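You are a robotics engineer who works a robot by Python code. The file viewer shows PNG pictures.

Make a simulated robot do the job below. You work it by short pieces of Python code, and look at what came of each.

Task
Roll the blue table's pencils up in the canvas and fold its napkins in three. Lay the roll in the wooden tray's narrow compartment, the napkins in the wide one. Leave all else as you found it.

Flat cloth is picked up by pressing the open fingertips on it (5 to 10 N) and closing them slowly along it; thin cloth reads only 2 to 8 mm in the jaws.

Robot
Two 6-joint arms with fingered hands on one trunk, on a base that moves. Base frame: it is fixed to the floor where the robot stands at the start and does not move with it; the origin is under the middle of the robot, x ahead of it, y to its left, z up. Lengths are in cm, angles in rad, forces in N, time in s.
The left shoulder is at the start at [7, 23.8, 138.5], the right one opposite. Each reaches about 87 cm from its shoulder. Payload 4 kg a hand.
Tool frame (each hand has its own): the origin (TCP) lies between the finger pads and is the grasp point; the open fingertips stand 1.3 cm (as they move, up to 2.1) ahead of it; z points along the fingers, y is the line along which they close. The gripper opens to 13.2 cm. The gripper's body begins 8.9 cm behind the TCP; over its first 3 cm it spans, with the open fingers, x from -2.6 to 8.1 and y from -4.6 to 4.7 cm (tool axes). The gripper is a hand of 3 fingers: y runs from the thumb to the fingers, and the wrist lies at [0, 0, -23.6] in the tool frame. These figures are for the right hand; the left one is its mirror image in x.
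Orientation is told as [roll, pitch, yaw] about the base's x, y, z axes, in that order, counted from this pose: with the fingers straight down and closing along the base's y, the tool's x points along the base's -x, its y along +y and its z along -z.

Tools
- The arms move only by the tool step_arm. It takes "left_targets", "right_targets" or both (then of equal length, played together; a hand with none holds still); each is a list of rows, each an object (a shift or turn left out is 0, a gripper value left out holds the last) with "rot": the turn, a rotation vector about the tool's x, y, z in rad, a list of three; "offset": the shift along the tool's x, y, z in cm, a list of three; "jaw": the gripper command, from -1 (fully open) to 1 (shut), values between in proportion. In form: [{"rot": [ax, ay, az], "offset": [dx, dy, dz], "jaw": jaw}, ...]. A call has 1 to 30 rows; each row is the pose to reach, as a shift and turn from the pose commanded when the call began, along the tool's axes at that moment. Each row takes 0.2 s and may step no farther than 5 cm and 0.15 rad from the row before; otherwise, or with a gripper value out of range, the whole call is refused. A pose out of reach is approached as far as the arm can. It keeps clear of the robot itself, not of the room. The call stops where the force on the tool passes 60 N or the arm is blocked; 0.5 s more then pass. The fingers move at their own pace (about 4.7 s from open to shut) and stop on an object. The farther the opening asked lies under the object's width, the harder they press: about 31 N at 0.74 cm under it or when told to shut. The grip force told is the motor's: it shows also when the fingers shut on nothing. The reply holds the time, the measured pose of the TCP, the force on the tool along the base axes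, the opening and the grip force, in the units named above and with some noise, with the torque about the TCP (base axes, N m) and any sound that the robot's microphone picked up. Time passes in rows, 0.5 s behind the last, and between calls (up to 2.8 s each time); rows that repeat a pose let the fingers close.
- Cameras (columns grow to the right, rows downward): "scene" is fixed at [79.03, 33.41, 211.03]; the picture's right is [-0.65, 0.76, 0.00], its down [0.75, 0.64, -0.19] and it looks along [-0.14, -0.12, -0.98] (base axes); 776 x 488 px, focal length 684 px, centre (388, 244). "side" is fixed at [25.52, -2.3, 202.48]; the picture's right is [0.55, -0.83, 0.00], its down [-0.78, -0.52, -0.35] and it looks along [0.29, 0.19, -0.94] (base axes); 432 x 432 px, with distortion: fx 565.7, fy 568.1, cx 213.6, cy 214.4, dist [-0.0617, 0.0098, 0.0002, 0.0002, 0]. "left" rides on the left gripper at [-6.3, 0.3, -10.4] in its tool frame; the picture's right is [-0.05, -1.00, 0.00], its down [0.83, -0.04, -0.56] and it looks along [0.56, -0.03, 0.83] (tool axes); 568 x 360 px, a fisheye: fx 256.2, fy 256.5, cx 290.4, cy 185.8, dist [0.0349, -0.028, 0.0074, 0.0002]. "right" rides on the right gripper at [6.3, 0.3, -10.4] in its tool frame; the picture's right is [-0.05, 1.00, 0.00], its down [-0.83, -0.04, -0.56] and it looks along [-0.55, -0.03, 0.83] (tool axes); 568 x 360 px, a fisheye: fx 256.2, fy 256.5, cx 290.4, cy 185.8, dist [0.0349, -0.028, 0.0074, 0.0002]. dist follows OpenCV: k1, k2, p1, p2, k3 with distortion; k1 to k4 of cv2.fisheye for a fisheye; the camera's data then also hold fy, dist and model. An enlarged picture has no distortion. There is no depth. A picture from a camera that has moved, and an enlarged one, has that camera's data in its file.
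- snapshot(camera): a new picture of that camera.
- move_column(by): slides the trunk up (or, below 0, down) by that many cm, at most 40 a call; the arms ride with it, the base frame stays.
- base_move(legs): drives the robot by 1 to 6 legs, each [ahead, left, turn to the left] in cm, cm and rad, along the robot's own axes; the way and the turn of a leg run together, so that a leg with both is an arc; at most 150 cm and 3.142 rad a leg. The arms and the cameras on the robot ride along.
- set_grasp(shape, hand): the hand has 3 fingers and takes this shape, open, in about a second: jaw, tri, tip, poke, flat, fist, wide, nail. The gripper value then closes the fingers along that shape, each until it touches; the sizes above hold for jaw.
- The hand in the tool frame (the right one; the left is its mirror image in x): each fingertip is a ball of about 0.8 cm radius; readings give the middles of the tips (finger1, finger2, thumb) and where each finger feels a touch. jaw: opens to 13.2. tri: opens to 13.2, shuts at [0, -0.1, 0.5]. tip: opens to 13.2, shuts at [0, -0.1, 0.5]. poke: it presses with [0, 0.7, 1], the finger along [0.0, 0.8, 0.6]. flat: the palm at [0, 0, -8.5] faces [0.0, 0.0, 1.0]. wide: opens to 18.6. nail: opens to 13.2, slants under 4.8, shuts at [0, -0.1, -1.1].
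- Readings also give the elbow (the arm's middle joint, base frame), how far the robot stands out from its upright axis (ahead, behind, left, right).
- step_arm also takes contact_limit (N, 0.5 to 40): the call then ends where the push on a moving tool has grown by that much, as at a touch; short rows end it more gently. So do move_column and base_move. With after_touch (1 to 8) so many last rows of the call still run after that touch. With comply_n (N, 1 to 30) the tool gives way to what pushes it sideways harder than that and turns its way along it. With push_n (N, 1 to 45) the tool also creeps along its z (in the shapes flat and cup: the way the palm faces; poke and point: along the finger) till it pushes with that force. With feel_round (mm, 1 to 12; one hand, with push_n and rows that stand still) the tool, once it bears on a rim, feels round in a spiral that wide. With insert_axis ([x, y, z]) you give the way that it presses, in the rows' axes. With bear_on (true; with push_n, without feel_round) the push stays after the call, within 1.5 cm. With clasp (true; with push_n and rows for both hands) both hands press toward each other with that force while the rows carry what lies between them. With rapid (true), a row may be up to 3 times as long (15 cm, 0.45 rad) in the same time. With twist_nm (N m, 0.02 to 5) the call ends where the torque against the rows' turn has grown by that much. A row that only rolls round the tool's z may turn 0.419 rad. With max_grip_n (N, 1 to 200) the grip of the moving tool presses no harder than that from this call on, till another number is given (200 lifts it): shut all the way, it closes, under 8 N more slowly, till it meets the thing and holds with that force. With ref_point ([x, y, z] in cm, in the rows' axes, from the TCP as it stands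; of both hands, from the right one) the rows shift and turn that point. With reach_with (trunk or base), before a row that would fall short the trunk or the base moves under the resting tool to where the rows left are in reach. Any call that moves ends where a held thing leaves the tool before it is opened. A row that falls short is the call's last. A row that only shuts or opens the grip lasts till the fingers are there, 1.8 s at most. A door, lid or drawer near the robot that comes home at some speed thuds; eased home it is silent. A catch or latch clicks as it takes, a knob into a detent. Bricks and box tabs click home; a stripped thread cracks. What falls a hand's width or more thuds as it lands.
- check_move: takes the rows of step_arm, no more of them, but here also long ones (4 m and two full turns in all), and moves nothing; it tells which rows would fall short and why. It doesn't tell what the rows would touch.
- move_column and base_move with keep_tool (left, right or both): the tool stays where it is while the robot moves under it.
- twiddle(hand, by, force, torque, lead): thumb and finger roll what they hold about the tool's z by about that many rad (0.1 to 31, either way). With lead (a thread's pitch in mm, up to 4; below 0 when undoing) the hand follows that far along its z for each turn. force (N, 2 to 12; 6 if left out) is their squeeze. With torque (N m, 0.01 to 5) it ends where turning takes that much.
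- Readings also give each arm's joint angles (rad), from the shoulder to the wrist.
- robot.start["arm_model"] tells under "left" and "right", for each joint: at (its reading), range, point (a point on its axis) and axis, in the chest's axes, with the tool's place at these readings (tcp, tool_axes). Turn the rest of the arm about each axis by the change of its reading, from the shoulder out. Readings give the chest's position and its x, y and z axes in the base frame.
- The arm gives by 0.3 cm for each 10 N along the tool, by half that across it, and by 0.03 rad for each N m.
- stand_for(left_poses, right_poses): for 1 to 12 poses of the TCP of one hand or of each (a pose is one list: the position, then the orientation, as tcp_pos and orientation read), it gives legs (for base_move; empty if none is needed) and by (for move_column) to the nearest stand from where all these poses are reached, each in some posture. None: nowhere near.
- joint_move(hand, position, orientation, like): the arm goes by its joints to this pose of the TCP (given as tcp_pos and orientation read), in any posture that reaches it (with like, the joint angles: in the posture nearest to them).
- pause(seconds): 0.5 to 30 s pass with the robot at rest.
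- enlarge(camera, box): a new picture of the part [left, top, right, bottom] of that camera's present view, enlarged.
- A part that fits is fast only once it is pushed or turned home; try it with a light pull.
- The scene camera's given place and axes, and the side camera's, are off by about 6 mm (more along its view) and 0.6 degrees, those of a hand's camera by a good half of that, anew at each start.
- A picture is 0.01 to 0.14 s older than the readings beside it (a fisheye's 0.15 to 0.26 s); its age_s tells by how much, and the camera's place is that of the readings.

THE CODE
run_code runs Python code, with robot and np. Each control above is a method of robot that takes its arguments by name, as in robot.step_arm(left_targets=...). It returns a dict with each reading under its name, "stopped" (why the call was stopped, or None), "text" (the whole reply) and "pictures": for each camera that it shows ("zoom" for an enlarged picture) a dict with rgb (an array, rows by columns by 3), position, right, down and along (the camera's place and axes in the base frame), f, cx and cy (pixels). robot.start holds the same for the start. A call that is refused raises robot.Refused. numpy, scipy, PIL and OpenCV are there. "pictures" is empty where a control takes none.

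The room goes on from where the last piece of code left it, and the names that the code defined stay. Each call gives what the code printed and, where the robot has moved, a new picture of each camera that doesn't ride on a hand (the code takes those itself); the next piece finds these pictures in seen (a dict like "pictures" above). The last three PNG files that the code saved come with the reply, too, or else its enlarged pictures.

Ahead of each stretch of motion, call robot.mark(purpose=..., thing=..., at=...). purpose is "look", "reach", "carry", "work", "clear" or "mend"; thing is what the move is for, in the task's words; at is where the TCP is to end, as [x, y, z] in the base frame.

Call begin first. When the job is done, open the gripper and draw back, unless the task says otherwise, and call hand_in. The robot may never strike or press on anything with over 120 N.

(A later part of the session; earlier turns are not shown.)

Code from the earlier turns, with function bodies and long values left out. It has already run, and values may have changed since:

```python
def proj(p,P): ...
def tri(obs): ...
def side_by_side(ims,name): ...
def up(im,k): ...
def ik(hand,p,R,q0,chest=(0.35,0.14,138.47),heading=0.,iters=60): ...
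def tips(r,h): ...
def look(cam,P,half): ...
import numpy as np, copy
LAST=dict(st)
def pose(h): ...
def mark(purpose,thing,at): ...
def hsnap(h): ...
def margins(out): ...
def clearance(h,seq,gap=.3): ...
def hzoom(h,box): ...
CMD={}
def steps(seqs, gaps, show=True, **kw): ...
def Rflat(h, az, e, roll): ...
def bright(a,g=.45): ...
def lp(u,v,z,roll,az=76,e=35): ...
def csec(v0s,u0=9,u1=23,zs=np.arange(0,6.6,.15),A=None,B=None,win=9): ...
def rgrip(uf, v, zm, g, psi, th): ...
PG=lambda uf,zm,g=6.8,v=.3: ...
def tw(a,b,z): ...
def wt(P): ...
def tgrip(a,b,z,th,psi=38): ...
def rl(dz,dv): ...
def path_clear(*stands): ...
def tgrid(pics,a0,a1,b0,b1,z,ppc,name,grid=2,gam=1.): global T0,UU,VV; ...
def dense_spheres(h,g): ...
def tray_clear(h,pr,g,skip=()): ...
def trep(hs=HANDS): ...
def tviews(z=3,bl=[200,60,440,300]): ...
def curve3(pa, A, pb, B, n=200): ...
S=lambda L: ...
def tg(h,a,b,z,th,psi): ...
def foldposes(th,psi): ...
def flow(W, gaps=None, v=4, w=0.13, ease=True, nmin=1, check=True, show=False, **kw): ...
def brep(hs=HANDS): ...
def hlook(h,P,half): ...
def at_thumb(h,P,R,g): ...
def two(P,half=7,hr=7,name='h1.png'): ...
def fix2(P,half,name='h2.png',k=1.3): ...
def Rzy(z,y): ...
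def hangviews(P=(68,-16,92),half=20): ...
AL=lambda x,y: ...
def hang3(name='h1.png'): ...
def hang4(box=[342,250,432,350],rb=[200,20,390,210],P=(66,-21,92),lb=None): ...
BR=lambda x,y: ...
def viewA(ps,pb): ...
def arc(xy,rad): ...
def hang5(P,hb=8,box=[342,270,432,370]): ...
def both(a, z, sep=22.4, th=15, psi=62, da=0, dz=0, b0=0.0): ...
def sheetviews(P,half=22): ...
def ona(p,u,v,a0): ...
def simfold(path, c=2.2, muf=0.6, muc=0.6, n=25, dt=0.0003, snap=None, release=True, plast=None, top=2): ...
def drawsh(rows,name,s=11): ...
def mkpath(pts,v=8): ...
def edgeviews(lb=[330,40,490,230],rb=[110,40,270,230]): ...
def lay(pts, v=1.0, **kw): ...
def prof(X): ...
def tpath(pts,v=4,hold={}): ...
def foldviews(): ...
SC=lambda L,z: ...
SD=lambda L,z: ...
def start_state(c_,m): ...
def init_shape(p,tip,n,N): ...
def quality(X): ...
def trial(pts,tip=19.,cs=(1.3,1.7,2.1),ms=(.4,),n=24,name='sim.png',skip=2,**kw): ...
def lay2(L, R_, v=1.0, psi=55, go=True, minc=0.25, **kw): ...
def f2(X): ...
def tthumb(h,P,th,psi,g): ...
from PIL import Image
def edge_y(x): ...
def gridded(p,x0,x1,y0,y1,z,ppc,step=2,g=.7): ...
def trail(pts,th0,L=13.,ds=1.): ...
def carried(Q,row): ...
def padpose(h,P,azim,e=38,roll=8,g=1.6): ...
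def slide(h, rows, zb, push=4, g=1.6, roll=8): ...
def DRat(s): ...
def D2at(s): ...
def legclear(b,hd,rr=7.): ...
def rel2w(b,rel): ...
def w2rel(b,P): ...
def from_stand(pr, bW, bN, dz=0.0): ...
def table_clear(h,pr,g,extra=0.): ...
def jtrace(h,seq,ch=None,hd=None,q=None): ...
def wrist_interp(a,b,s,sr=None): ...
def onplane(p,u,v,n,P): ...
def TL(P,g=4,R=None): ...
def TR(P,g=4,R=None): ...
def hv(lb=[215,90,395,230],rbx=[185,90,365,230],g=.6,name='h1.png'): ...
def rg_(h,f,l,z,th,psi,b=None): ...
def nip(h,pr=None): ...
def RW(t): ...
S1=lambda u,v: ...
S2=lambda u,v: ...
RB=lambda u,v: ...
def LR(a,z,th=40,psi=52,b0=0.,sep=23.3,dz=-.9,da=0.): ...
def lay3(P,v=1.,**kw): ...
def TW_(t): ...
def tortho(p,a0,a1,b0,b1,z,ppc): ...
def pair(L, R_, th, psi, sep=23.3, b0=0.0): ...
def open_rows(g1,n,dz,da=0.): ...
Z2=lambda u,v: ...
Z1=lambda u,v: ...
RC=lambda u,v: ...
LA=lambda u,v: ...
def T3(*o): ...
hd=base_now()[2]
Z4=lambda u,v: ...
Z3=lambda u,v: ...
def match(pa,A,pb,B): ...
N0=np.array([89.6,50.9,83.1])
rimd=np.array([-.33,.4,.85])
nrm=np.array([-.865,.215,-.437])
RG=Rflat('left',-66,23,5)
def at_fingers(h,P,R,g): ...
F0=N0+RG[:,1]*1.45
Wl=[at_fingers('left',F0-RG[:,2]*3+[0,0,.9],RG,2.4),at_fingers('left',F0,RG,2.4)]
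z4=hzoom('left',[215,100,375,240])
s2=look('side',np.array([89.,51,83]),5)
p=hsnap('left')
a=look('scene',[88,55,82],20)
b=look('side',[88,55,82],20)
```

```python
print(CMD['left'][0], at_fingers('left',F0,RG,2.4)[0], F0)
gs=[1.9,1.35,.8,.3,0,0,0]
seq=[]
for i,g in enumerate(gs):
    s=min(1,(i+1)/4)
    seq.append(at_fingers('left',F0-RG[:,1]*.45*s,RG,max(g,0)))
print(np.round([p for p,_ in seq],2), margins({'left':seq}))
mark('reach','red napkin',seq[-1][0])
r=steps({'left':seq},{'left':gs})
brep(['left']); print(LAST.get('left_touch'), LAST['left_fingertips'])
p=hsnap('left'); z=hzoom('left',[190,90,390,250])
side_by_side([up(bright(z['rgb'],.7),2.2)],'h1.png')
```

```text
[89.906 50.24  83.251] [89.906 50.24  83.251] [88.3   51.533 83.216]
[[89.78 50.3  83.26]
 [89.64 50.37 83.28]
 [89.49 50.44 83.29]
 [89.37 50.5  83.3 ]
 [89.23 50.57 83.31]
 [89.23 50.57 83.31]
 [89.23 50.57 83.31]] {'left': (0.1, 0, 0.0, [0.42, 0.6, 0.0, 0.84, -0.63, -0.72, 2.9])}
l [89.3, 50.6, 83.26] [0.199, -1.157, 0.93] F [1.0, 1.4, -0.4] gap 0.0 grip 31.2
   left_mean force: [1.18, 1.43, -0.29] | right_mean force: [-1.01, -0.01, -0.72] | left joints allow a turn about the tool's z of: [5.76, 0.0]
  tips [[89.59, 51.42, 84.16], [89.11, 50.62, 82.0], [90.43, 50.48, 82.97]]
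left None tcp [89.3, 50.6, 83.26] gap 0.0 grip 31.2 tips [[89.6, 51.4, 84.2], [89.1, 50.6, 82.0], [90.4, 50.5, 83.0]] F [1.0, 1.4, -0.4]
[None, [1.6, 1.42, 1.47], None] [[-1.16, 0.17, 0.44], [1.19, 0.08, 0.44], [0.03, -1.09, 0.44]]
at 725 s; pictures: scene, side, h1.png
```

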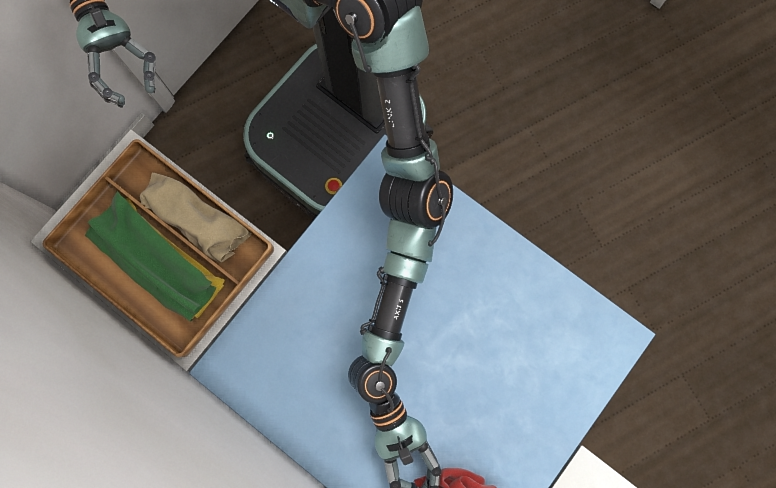

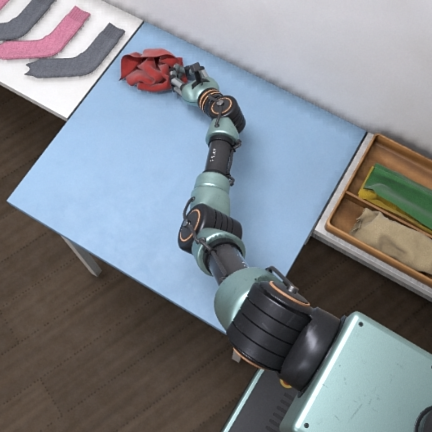

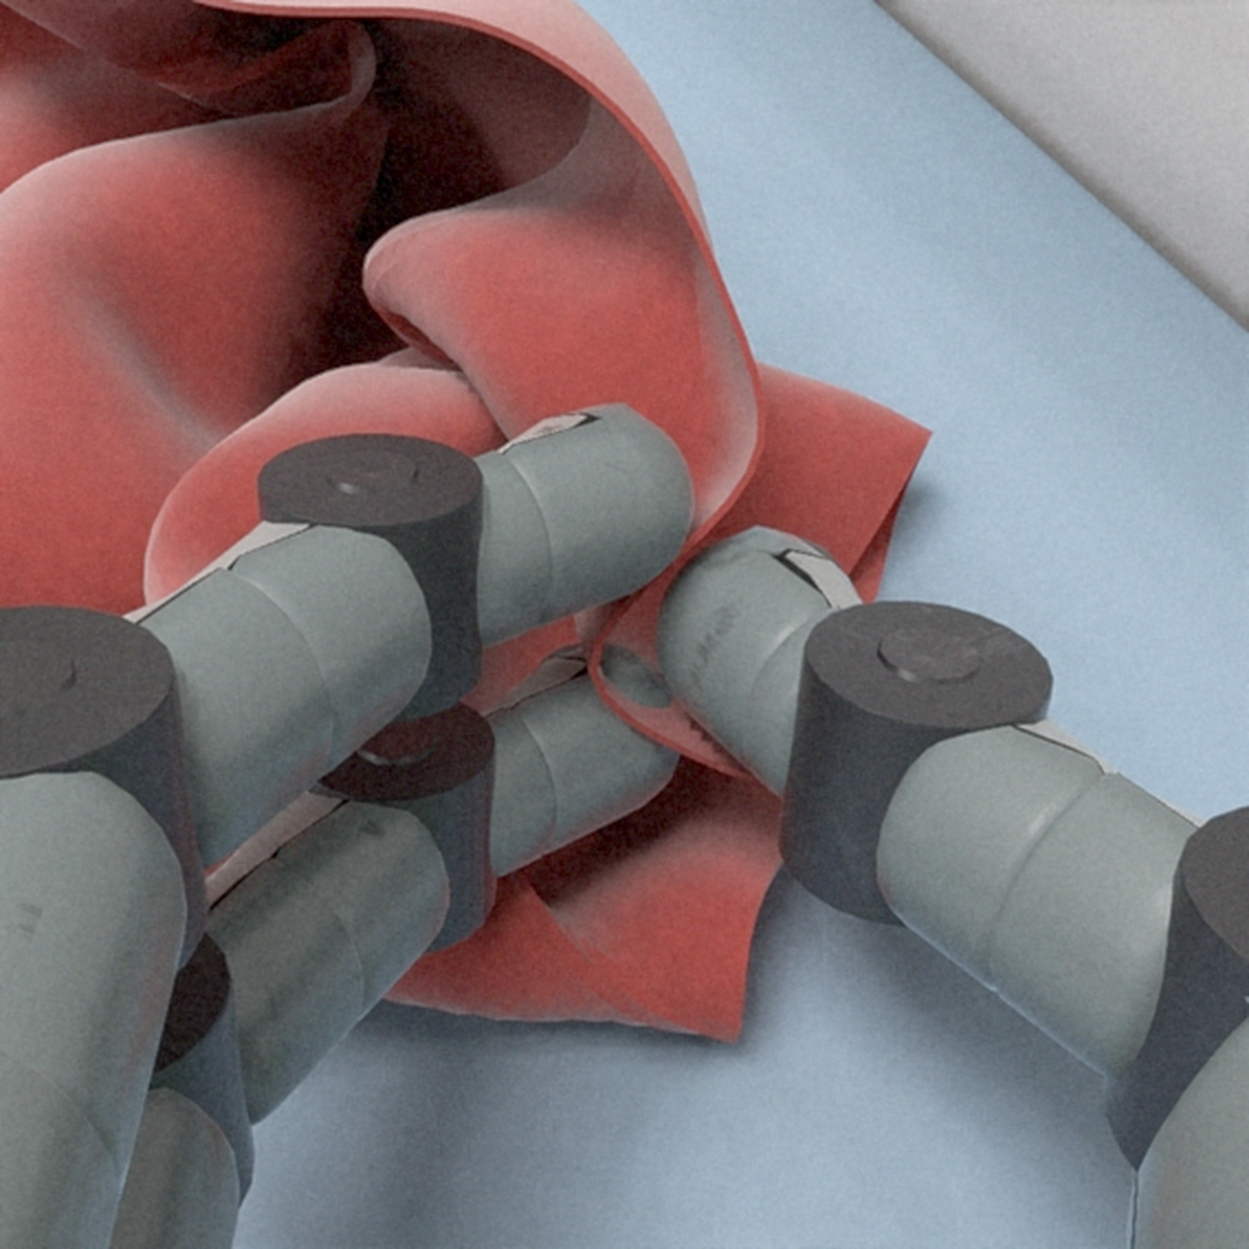

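```python
z=hzoom('left',[262,155,332,225])
side_by_side([up(bright(z['rgb'],.6),2.0)],'h1.png')
s2=look('side',nip('left'),7); s1=look('scene',nip('left'),7)
side_by_side([up(bright(s2['rgb'],.7),2),up(bright(s1['rgb'],.7),1.3)],'h2.png')
for c in [(T3)]: pass
print([ (k,np.round(proj(z,t)[0])) for k,t in enumerate(tips(LAST,'left'))], z['rgb'].shape)
```

```text
[(0, array([202., -45.])), (1, array([199., 284.])), (2, array([396., 139.]))] (568, 568, 3)
at 726 s; pictures: h1.png, h2.png
```

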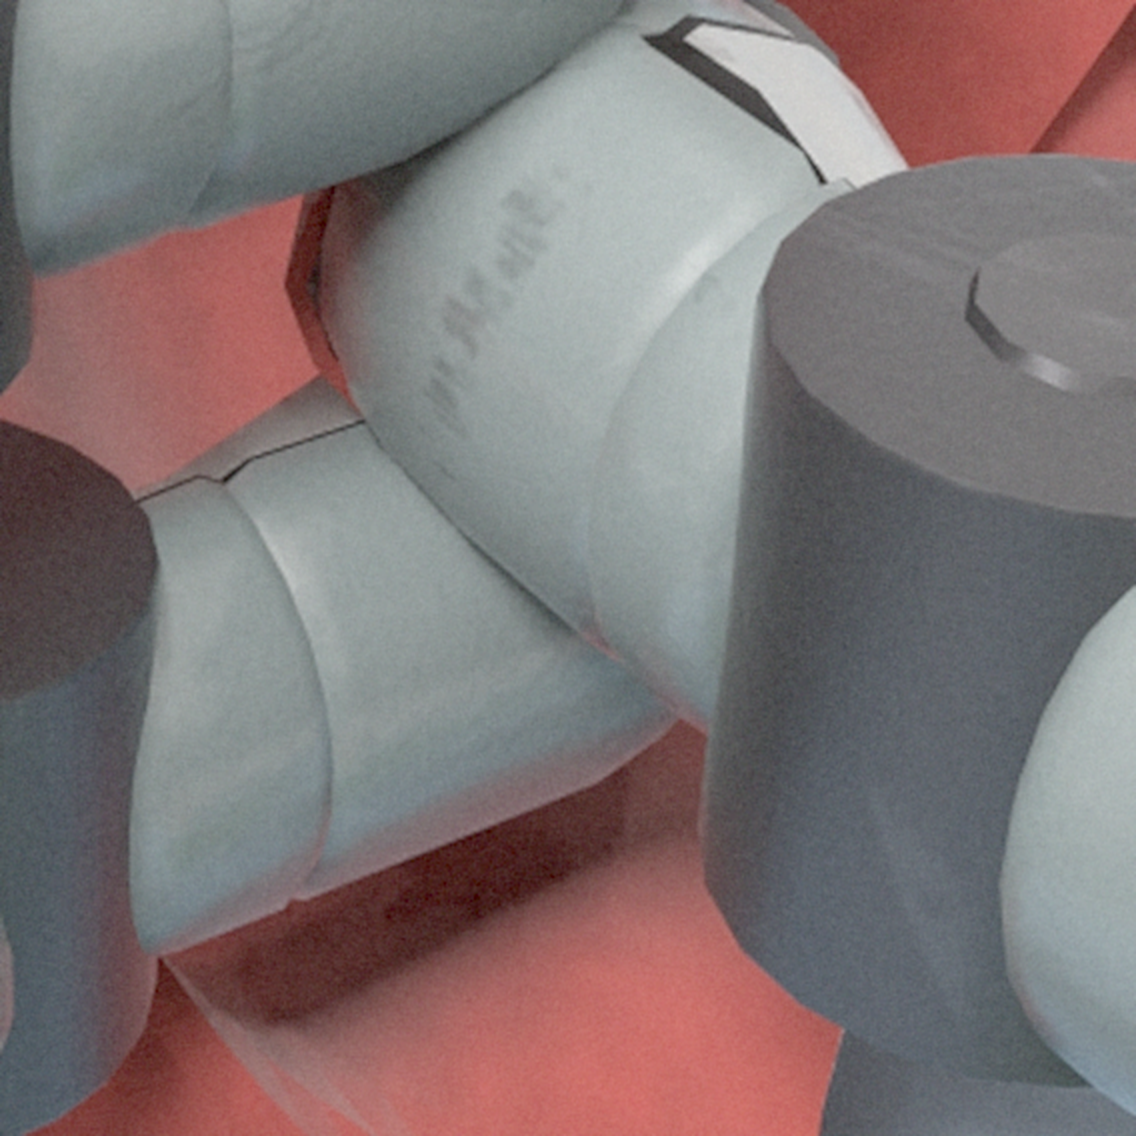

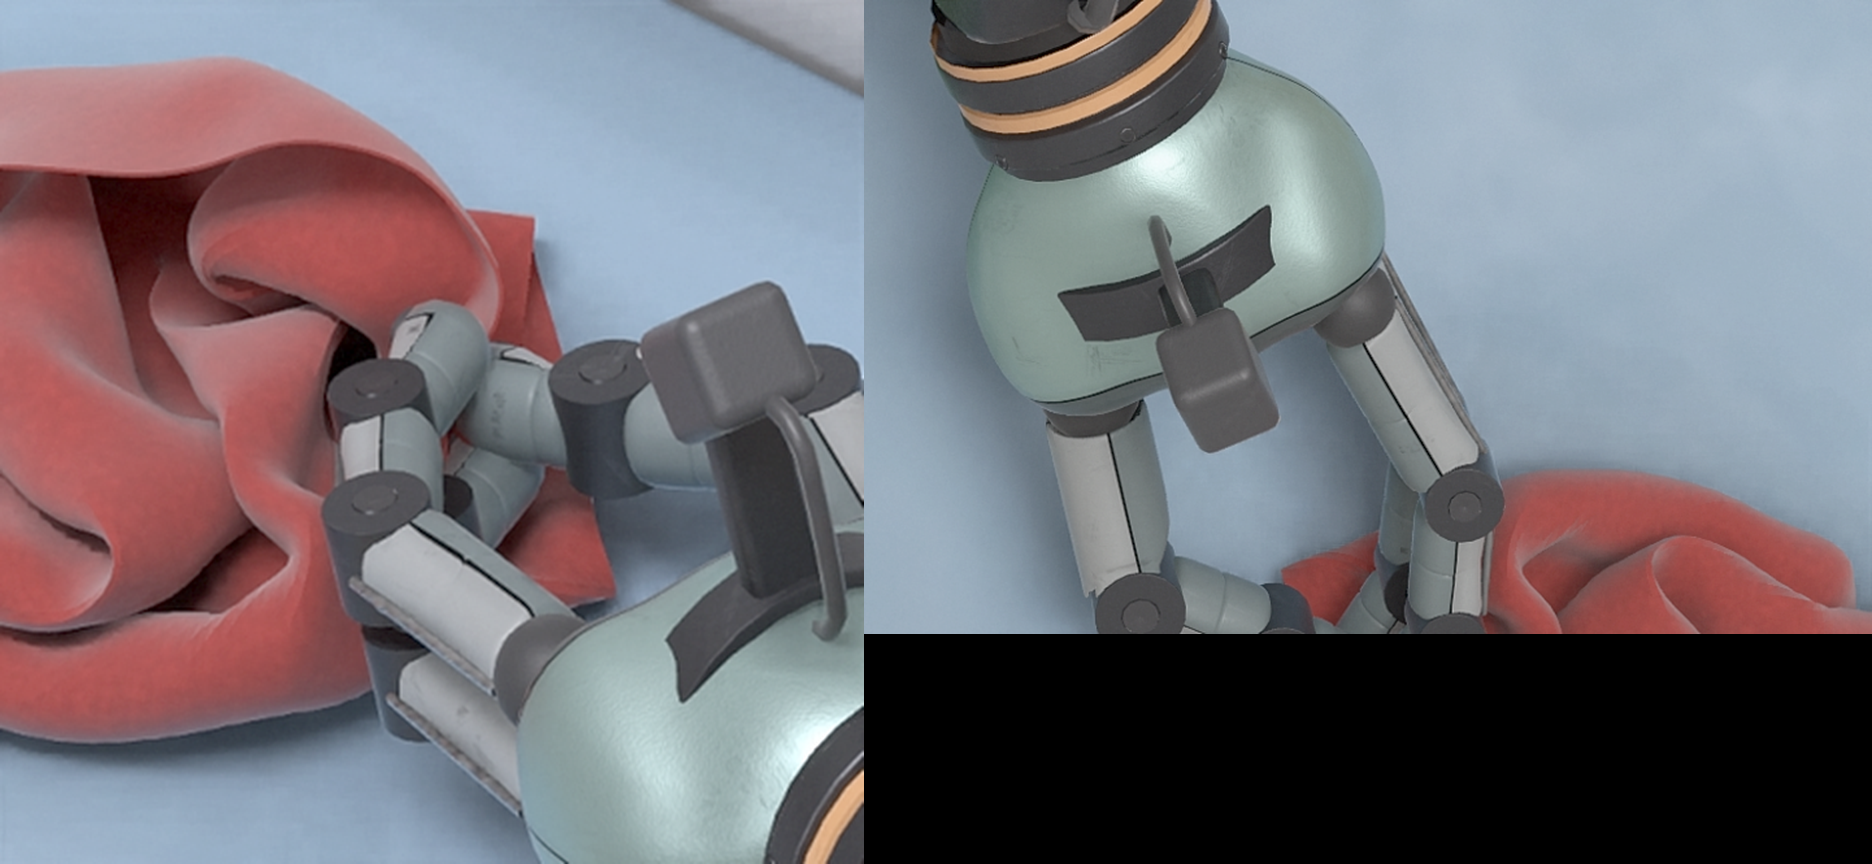

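```python
z=hzoom('left',[190,90,390,250])
side_by_side([up(bright(z['rgb'],.7),2.2)],'h1.png')
rr=robot.snapshot(camera='left'); print(rr['text'])
```

```text
taken
at 726 s; pictures: h1.png
```

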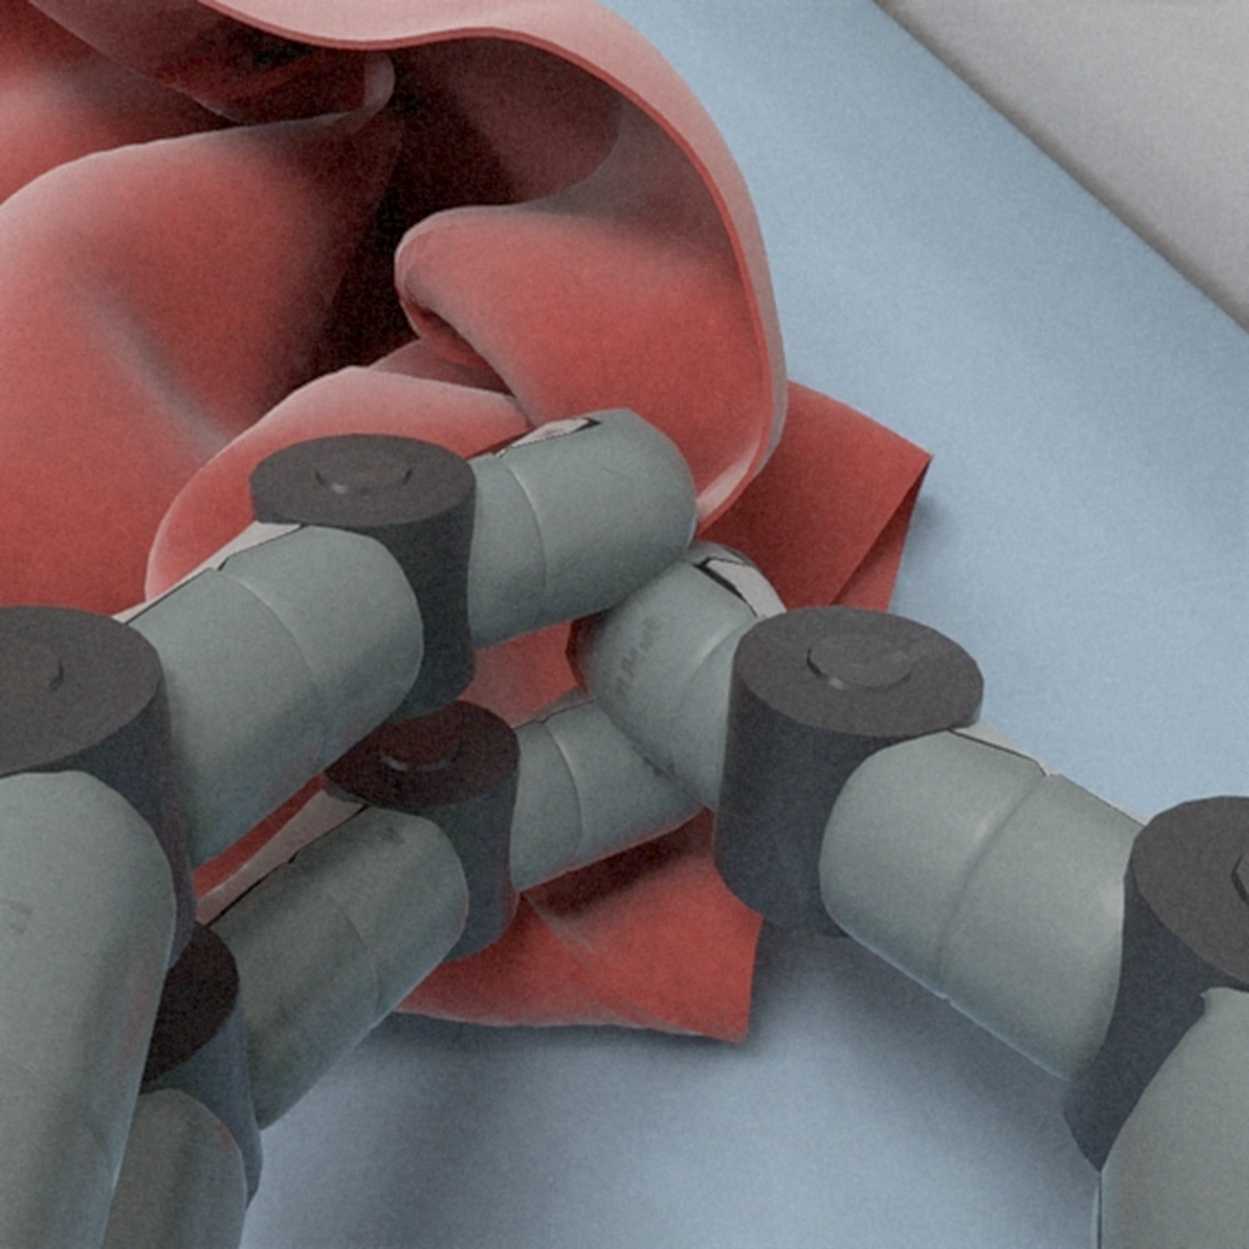

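```python
gs=[.6,1.2,1.8,2.4,2.4,2.4]
seq=[]
for i,g in enumerate(gs):
    s=min(1,(i+1)/4)
    seq.append(at_fingers('left',F0-RG[:,1]*.45*(1-s)-RG[:,2]*.3*s,RG,g))
print(np.round([p for p,_ in seq],2), margins({'left':seq}))
mark('mend','red napkin',seq[-1][0])
r=steps({'left':seq},{'left':gs})
brep(['left'])
```

```text
[[89.37 50.42 83.33]
 [89.51 50.28 83.34]
 [89.65 50.13 83.35]
 [89.79 49.99 83.37]
 [89.79 49.99 83.37]
 [89.79 49.99 83.37]] {'left': (0.1, 0, 0.0, [0.43, 0.59, 0.0, 0.83, -0.64, -0.73, 2.9])}
l [89.84, 50.04, 83.34] [0.199, -1.157, 0.93] F [0.8, 1.7, -0.4] gap 2.41 grip 0.1
   left_mean force: [1.08, 1.53, -0.49] | right_mean force: [-1.04, 0.03, -0.69] | left joints allow a turn about the tool's z of: [5.76, 0.0]
  tips [[88.53, 51.72, 84.4], [87.96, 50.95, 82.17], [91.98, 49.39, 82.99]]
left None tcp [89.84, 50.04, 83.34] gap 2.41 grip 0.1 tips [[88.5, 51.7, 84.4], [88.0, 50.9, 82.2], [92.0, 49.4, 83.0]] F [0.8, 1.7, -0.4]
at 728 s; pictures: scene, side
```

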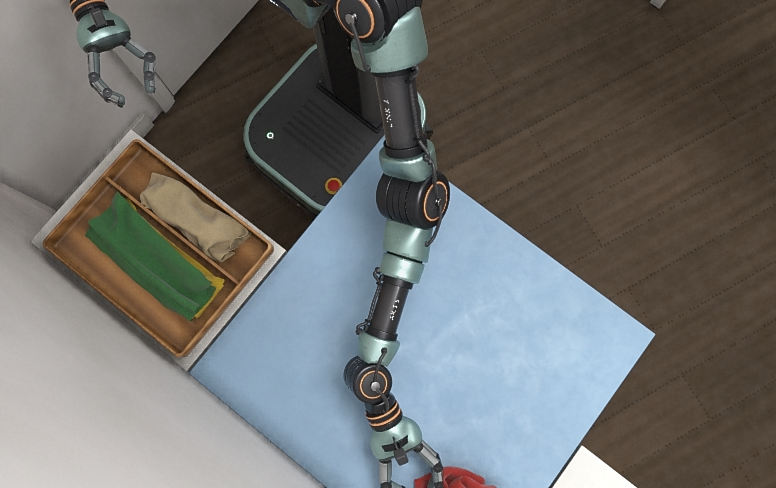

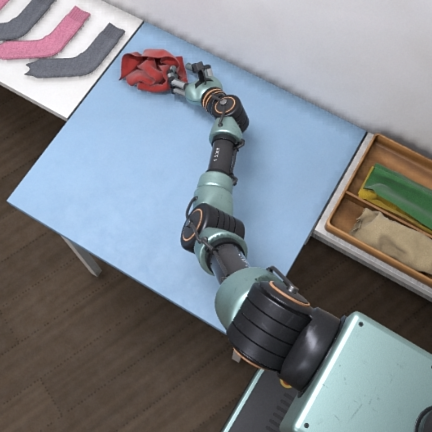

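```python
z=hzoom('left',[190,90,390,250])
side_by_side([up(bright(z['rgb'],.7),2.2)],'h1.png')
s2=look('side',nip('left')+[0,2,0],7)
side_by_side([up(bright(s2['rgb'],.7),3)],'h2.png')
```

```text
at 728 s; pictures: h1.png, h2.png
```

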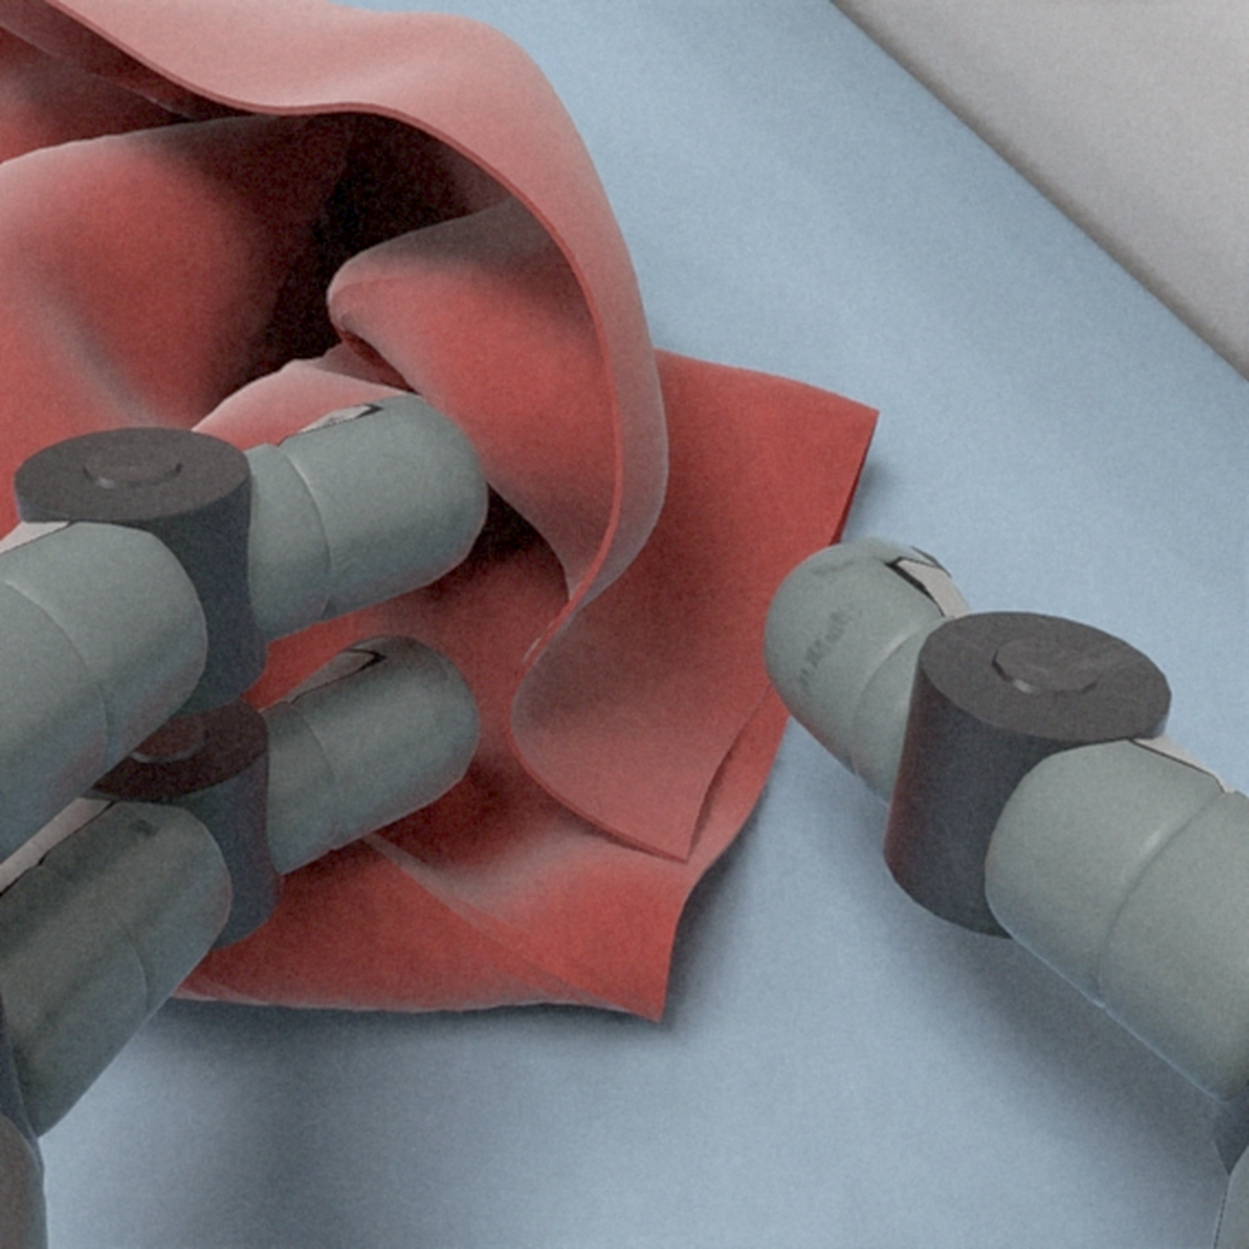

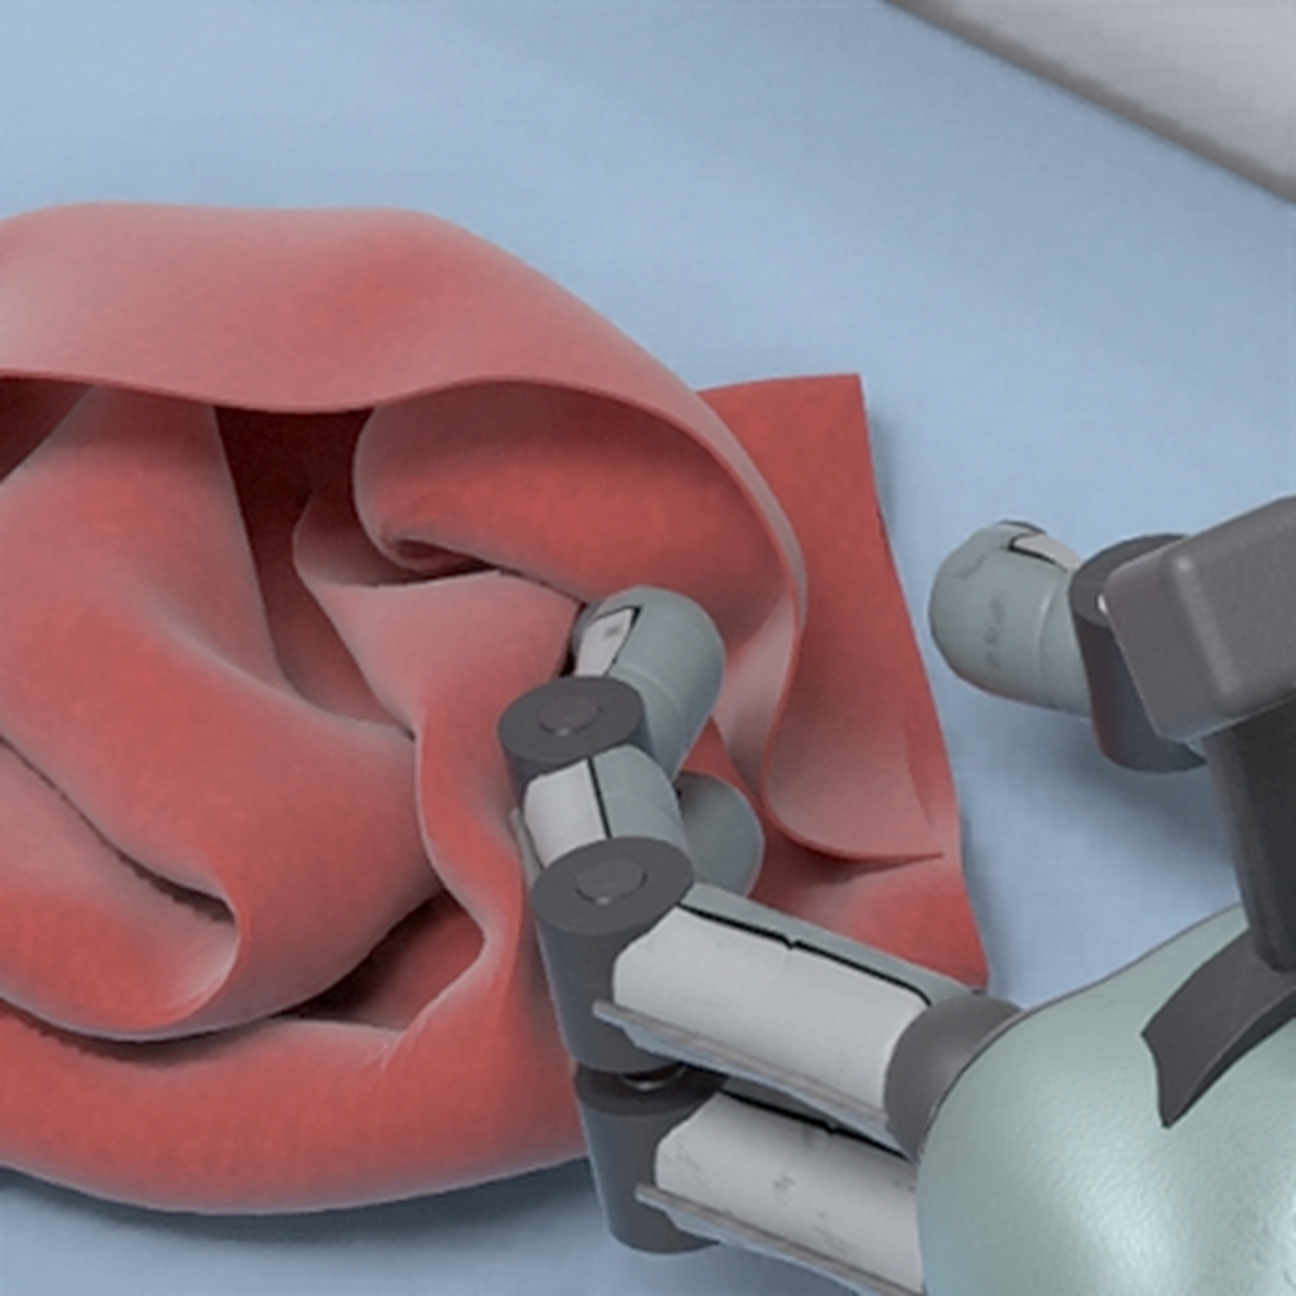

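```python
k=2.2
pR,RR=pose('left')
def tf(P): return ((np.array(P)-pR)@RR).round(2)
c=tri([(z,689/k,861/k),(s2,941/3,856/3)]); print('corner',c,tf(c[0]))
c=tri([(z,879/k,410/k),(s2,860/3,375/3)]); print('far fold',c,tf(c[0]))
c=tri([(z,662/k,1021/k),(s2,988/3,985/3)]); print('low corner?',c,tf(c[0]))
rimh=np.array([(689,861),(620,835),(560,800),(522,760),(513,720),(530,670),(565,620),(600,565),(617,500),(612,400),(595,310),(560,240),(500,180),(430,130),(360,108)])/k
rims=np.array([(941,856),(880,862),(820,852),(785,835),(767,800),(770,750),(787,700),(797,640),(795,580),(770,520),(720,455),(660,410),(580,385),(500,378),(430,388),(370,405)])/3
def cv(p1,c1,p2,c2):
    # for each point of c1: its ray is cut with the curve c2
    from scipy.interpolate import interp1d
    t=np.linspace(0,len(c2)-1,400); D=interp1d(np.arange(len(c2)),c2,axis=0)(t); out=[]
    for u,v in c1:
        e=[(tri([(p1,u,v),(p2,a,b)])) for a,b in D[::2]]; er=np.array([x[1][0] for x in e]); idx=[i for i in range(len(er)) if er[i]<.06 and er[i]<=er[max(0,i-1)] and er[i]<=er[min(len(er)-1,i+1)]]
        i=int(er.argmin()); out.append(e[i][0]); print((u*k).round(),(v*k).round(),e[i][0].round(2),er[i],'tool',tf(e[i][0]))
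    return np.array(out)
RIM=cv(z,rimh,s2,rims)
```

```text
corner (array([90.092, 49.25 , 80.998]), [0.01, 0.01]) [ 2.34 -0.76  0.36]
far fold (array([94.726, 53.524, 81.115]), [0.02, 0.02]) [-0.26 -3.01  5.64]
low corner? (array([89.217, 48.052, 80.588]), [0.01, 0.01]) [ 3.31 -0.54 -0.82]
689.0 861.0 [90.09 49.25 81.  ] 0.01 tool [ 2.34 -0.76  0.36]
620.0 835.0 [89.58 49.69 81.18] 0.0 tool [ 2.15 -0.09  0.46]
560.0 800.0 [89.15 50.1  81.54] 0.0 tool [1.79 0.5  0.5 ]
522.0 760.0 [88.96 50.51 81.8 ] 0.0 tool [1.47 0.87 0.67]
513.0 720.0 [89.   50.72 82.18] 0.0 tool [1.05 0.96 0.71]
530.0 670.0 [89.27 50.86 82.63] 0.0 tool [0.52 0.81 0.75]
565.0 620.0 [89.66 50.87 83.13] 0.0 tool [-0.03  0.51  0.71]
600.0 565.0 [90.08 51.01 83.51] 0.01 tool [-0.53  0.23  0.83]
617.0 500.0 [90.32 51.13 84.12] 0.01 tool [-1.18  0.11  0.79]
612.0 400.0 [90.46 51.45 84.93] 0.01 tool [-2.06  0.2   0.79]
595.0 310.0 [92.8  57.46 80.3 ] 0.0 tool [-0.32  0.38  8.53]
560.0 240.0 [90.54 52.55 85.7 ] 0.0 tool [-3.14  0.67  1.44]
500.0 180.0 [89.92 52.03 86.82] 0.0 tool [-3.85  1.08  0.33]
430.0 130.0 [89.23 51.17 87.98] 0.0 tool [-4.46  1.41 -1.11]
360.0 108.0 [88.66 50.4  88.76] 0.0 tool [-4.8   1.65 -2.28]
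at 728 s; pictures: none, as the robot has not moved
```

```python
for nm,a,b in [('nose',(331,300),(372,520)),('nose2',(345,335),(400,548)),('fork',(565,570),(722,722))]:
    c=tri([(z,a[0]/k,a[1]/k),(s2,b[0]/3,b[1]/3)]); print(nm,c,tf(c[0]))
A=np.array([(345,335),(415,390),(490,480),(540,530),(570,590)])/k; B=np.array([(400,548),(490,562),(580,600),(660,660),(715,715),(750,780),(765,810)])/3
m=match(z,A,s2,B)
for x in m: print(x,tf(x[:3]))
# side edge of the flap
A=np.array([(689,861),(700,820),(720,770),(750,720)])/k; B=np.array([(941,856),(920,820),(908,770),(903,720),(895,640),(885,540),(872,450),(860,375)])/3
for x in match(z,A,s2,B): print('edge',x,tf(x[:3]))
im=Image.fromarray(up(bright(z['rgb'],.7),k)); from PIL import ImageDraw
d=ImageDraw.Draw(im)
for adv in [1.0,1.7]:
  for t in LAST['left_fingertips']:
    P=pR+RR@(np.array(t)+[0.1,-.3,adv]); u,v=proj(z,P)[0]*k; rr_=0.83*z['f']*k/np.linalg.norm(P-z['position']); d.ellipse([u-rr_,v-rr_,u+rr_,v+rr_],outline=(0,255,0) if adv>1.2 else (255,255,0))
im.save('h1.png')
```

```text
nose (array([89.217, 56.1  , 82.924]), [0.02, 0.02]) [-1.42  3.2   5.  ]
nose2 (array([89.204, 55.737, 82.722]), [0.01, 0.01]) [-1.12  3.03  4.77]
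fork (array([90.002, 52.088, 81.894]), [0.28, 0.28]) [0.63 0.64 2.35]
[89.1, 54.9, 83.4, 0.0] [-1.44  2.81  3.77]
[89.5, 54.2, 83.1, 0.0] [-1.04  2.12  3.45]
[89.9, 53.4, 82.4, 0.0] [-0.24  1.35  3.21]
[90.4, 53.4, 81.4, 0.0] [0.56 0.83 3.79]
[90.4, 52.8, 80.9, 0.0] [1.21 0.52 3.49]
edge [90.1, 49.3, 81.0, 0.01] [ 2.32 -0.74  0.4 ]
edge [90.5, 49.8, 80.6, 0.0] [ 2.43 -0.91  1.13]
edge [91.0, 50.3, 80.4, 0.0] [ 2.33 -1.16  1.82]
edge [91.6, 50.9, 80.2, 0.0] [ 2.17 -1.44  2.62]
at 728 s; pictures: h1.png
```

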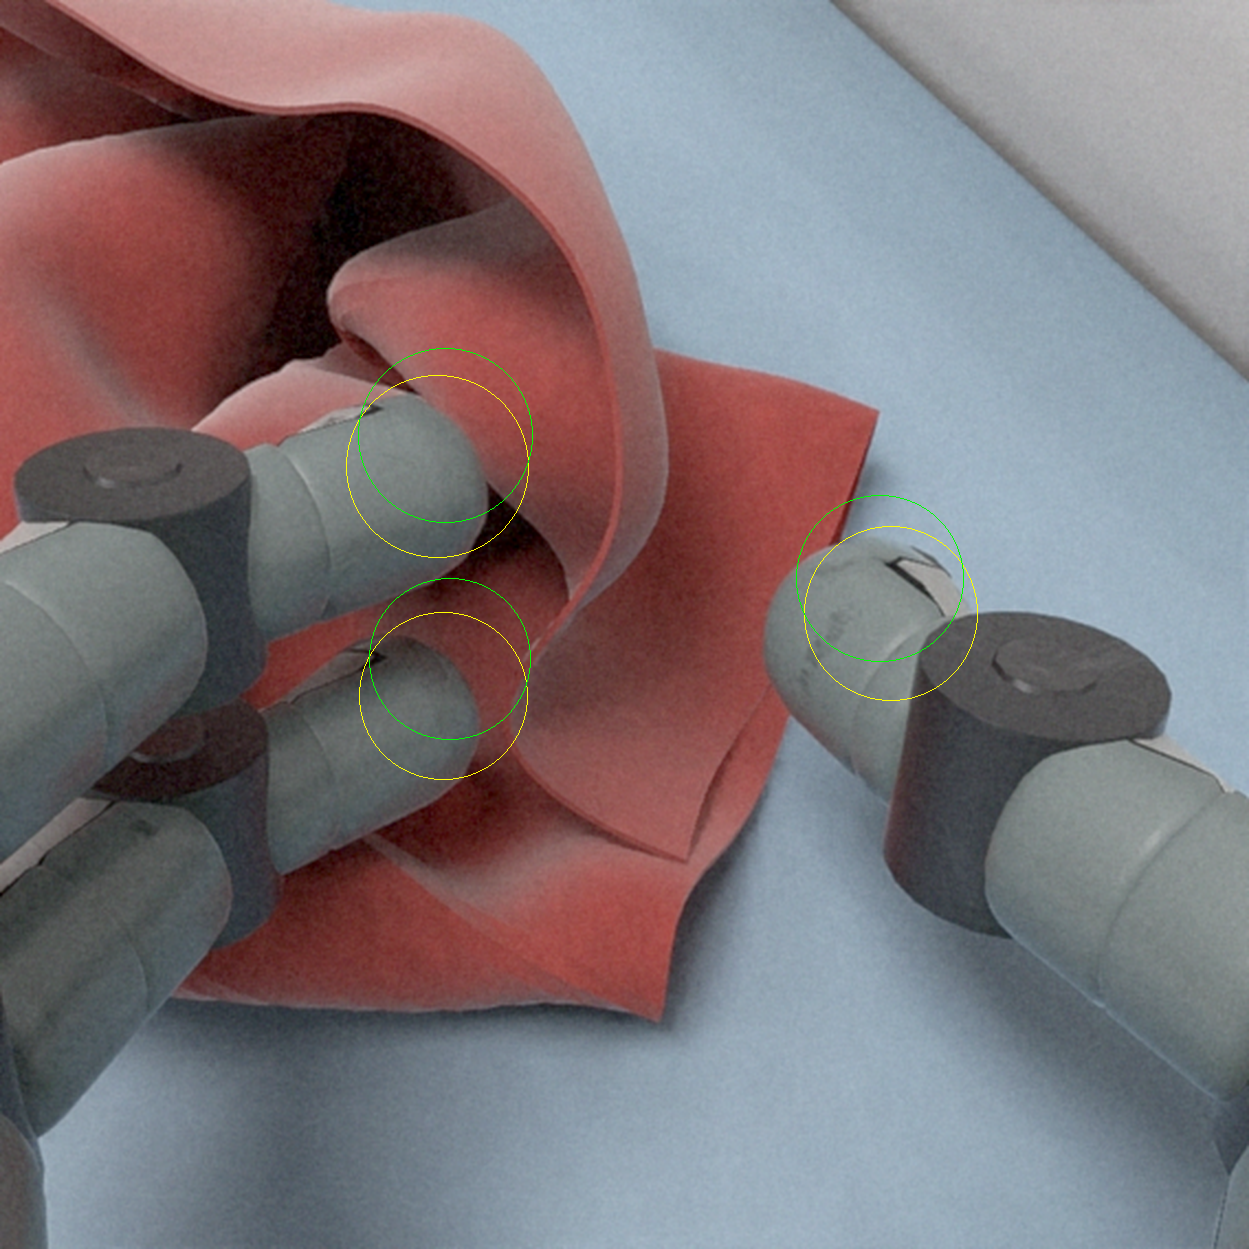

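```python
p0,R0=CMD['left']
P1=p0+R0@np.array([0.05,-.25,1.7])
seq=[(p0+(P1-p0)*s,R0) for s in (.25,.6,.9,1.)]
print(clearance('left',seq,2.4).round(2),margins({'left':seq}))
mark('reach','red napkin',P1)
r=steps({'left':seq},{'left':[2.4]*4})
z=hzoom('left',[190,90,390,250])
side_by_side([up(bright(z['rgb'],.7),2.2)],'h1.png')
s2=look('side',nip('left')+[0,1,0],7)
side_by_side([up(bright(s2['rgb'],.7),3)],'h2.png')
```

```text
[[1.2  0.   6.64]
 [0.94 0.   6.33]
 [0.72 0.   6.05]
 [0.65 0.   5.96]] {'left': (0.04, 3, 0.01, [0.54, 0.58, 0.0, 0.65, -0.74, -0.64, 2.96])}
l [90.7, 51.29, 82.57] [0.199, -1.157, 0.93] F [1.2, 1.2, -0.2] gap 2.39 grip 0.0
   left joints allow a turn about the tool's z of: [5.934, 0.0]
  tips [[89.39, 52.97, 83.63], [88.82, 52.2, 81.4], [92.84, 50.64, 82.22]]
at 729 s; pictures: scene, side, h1.png, h2.png
```

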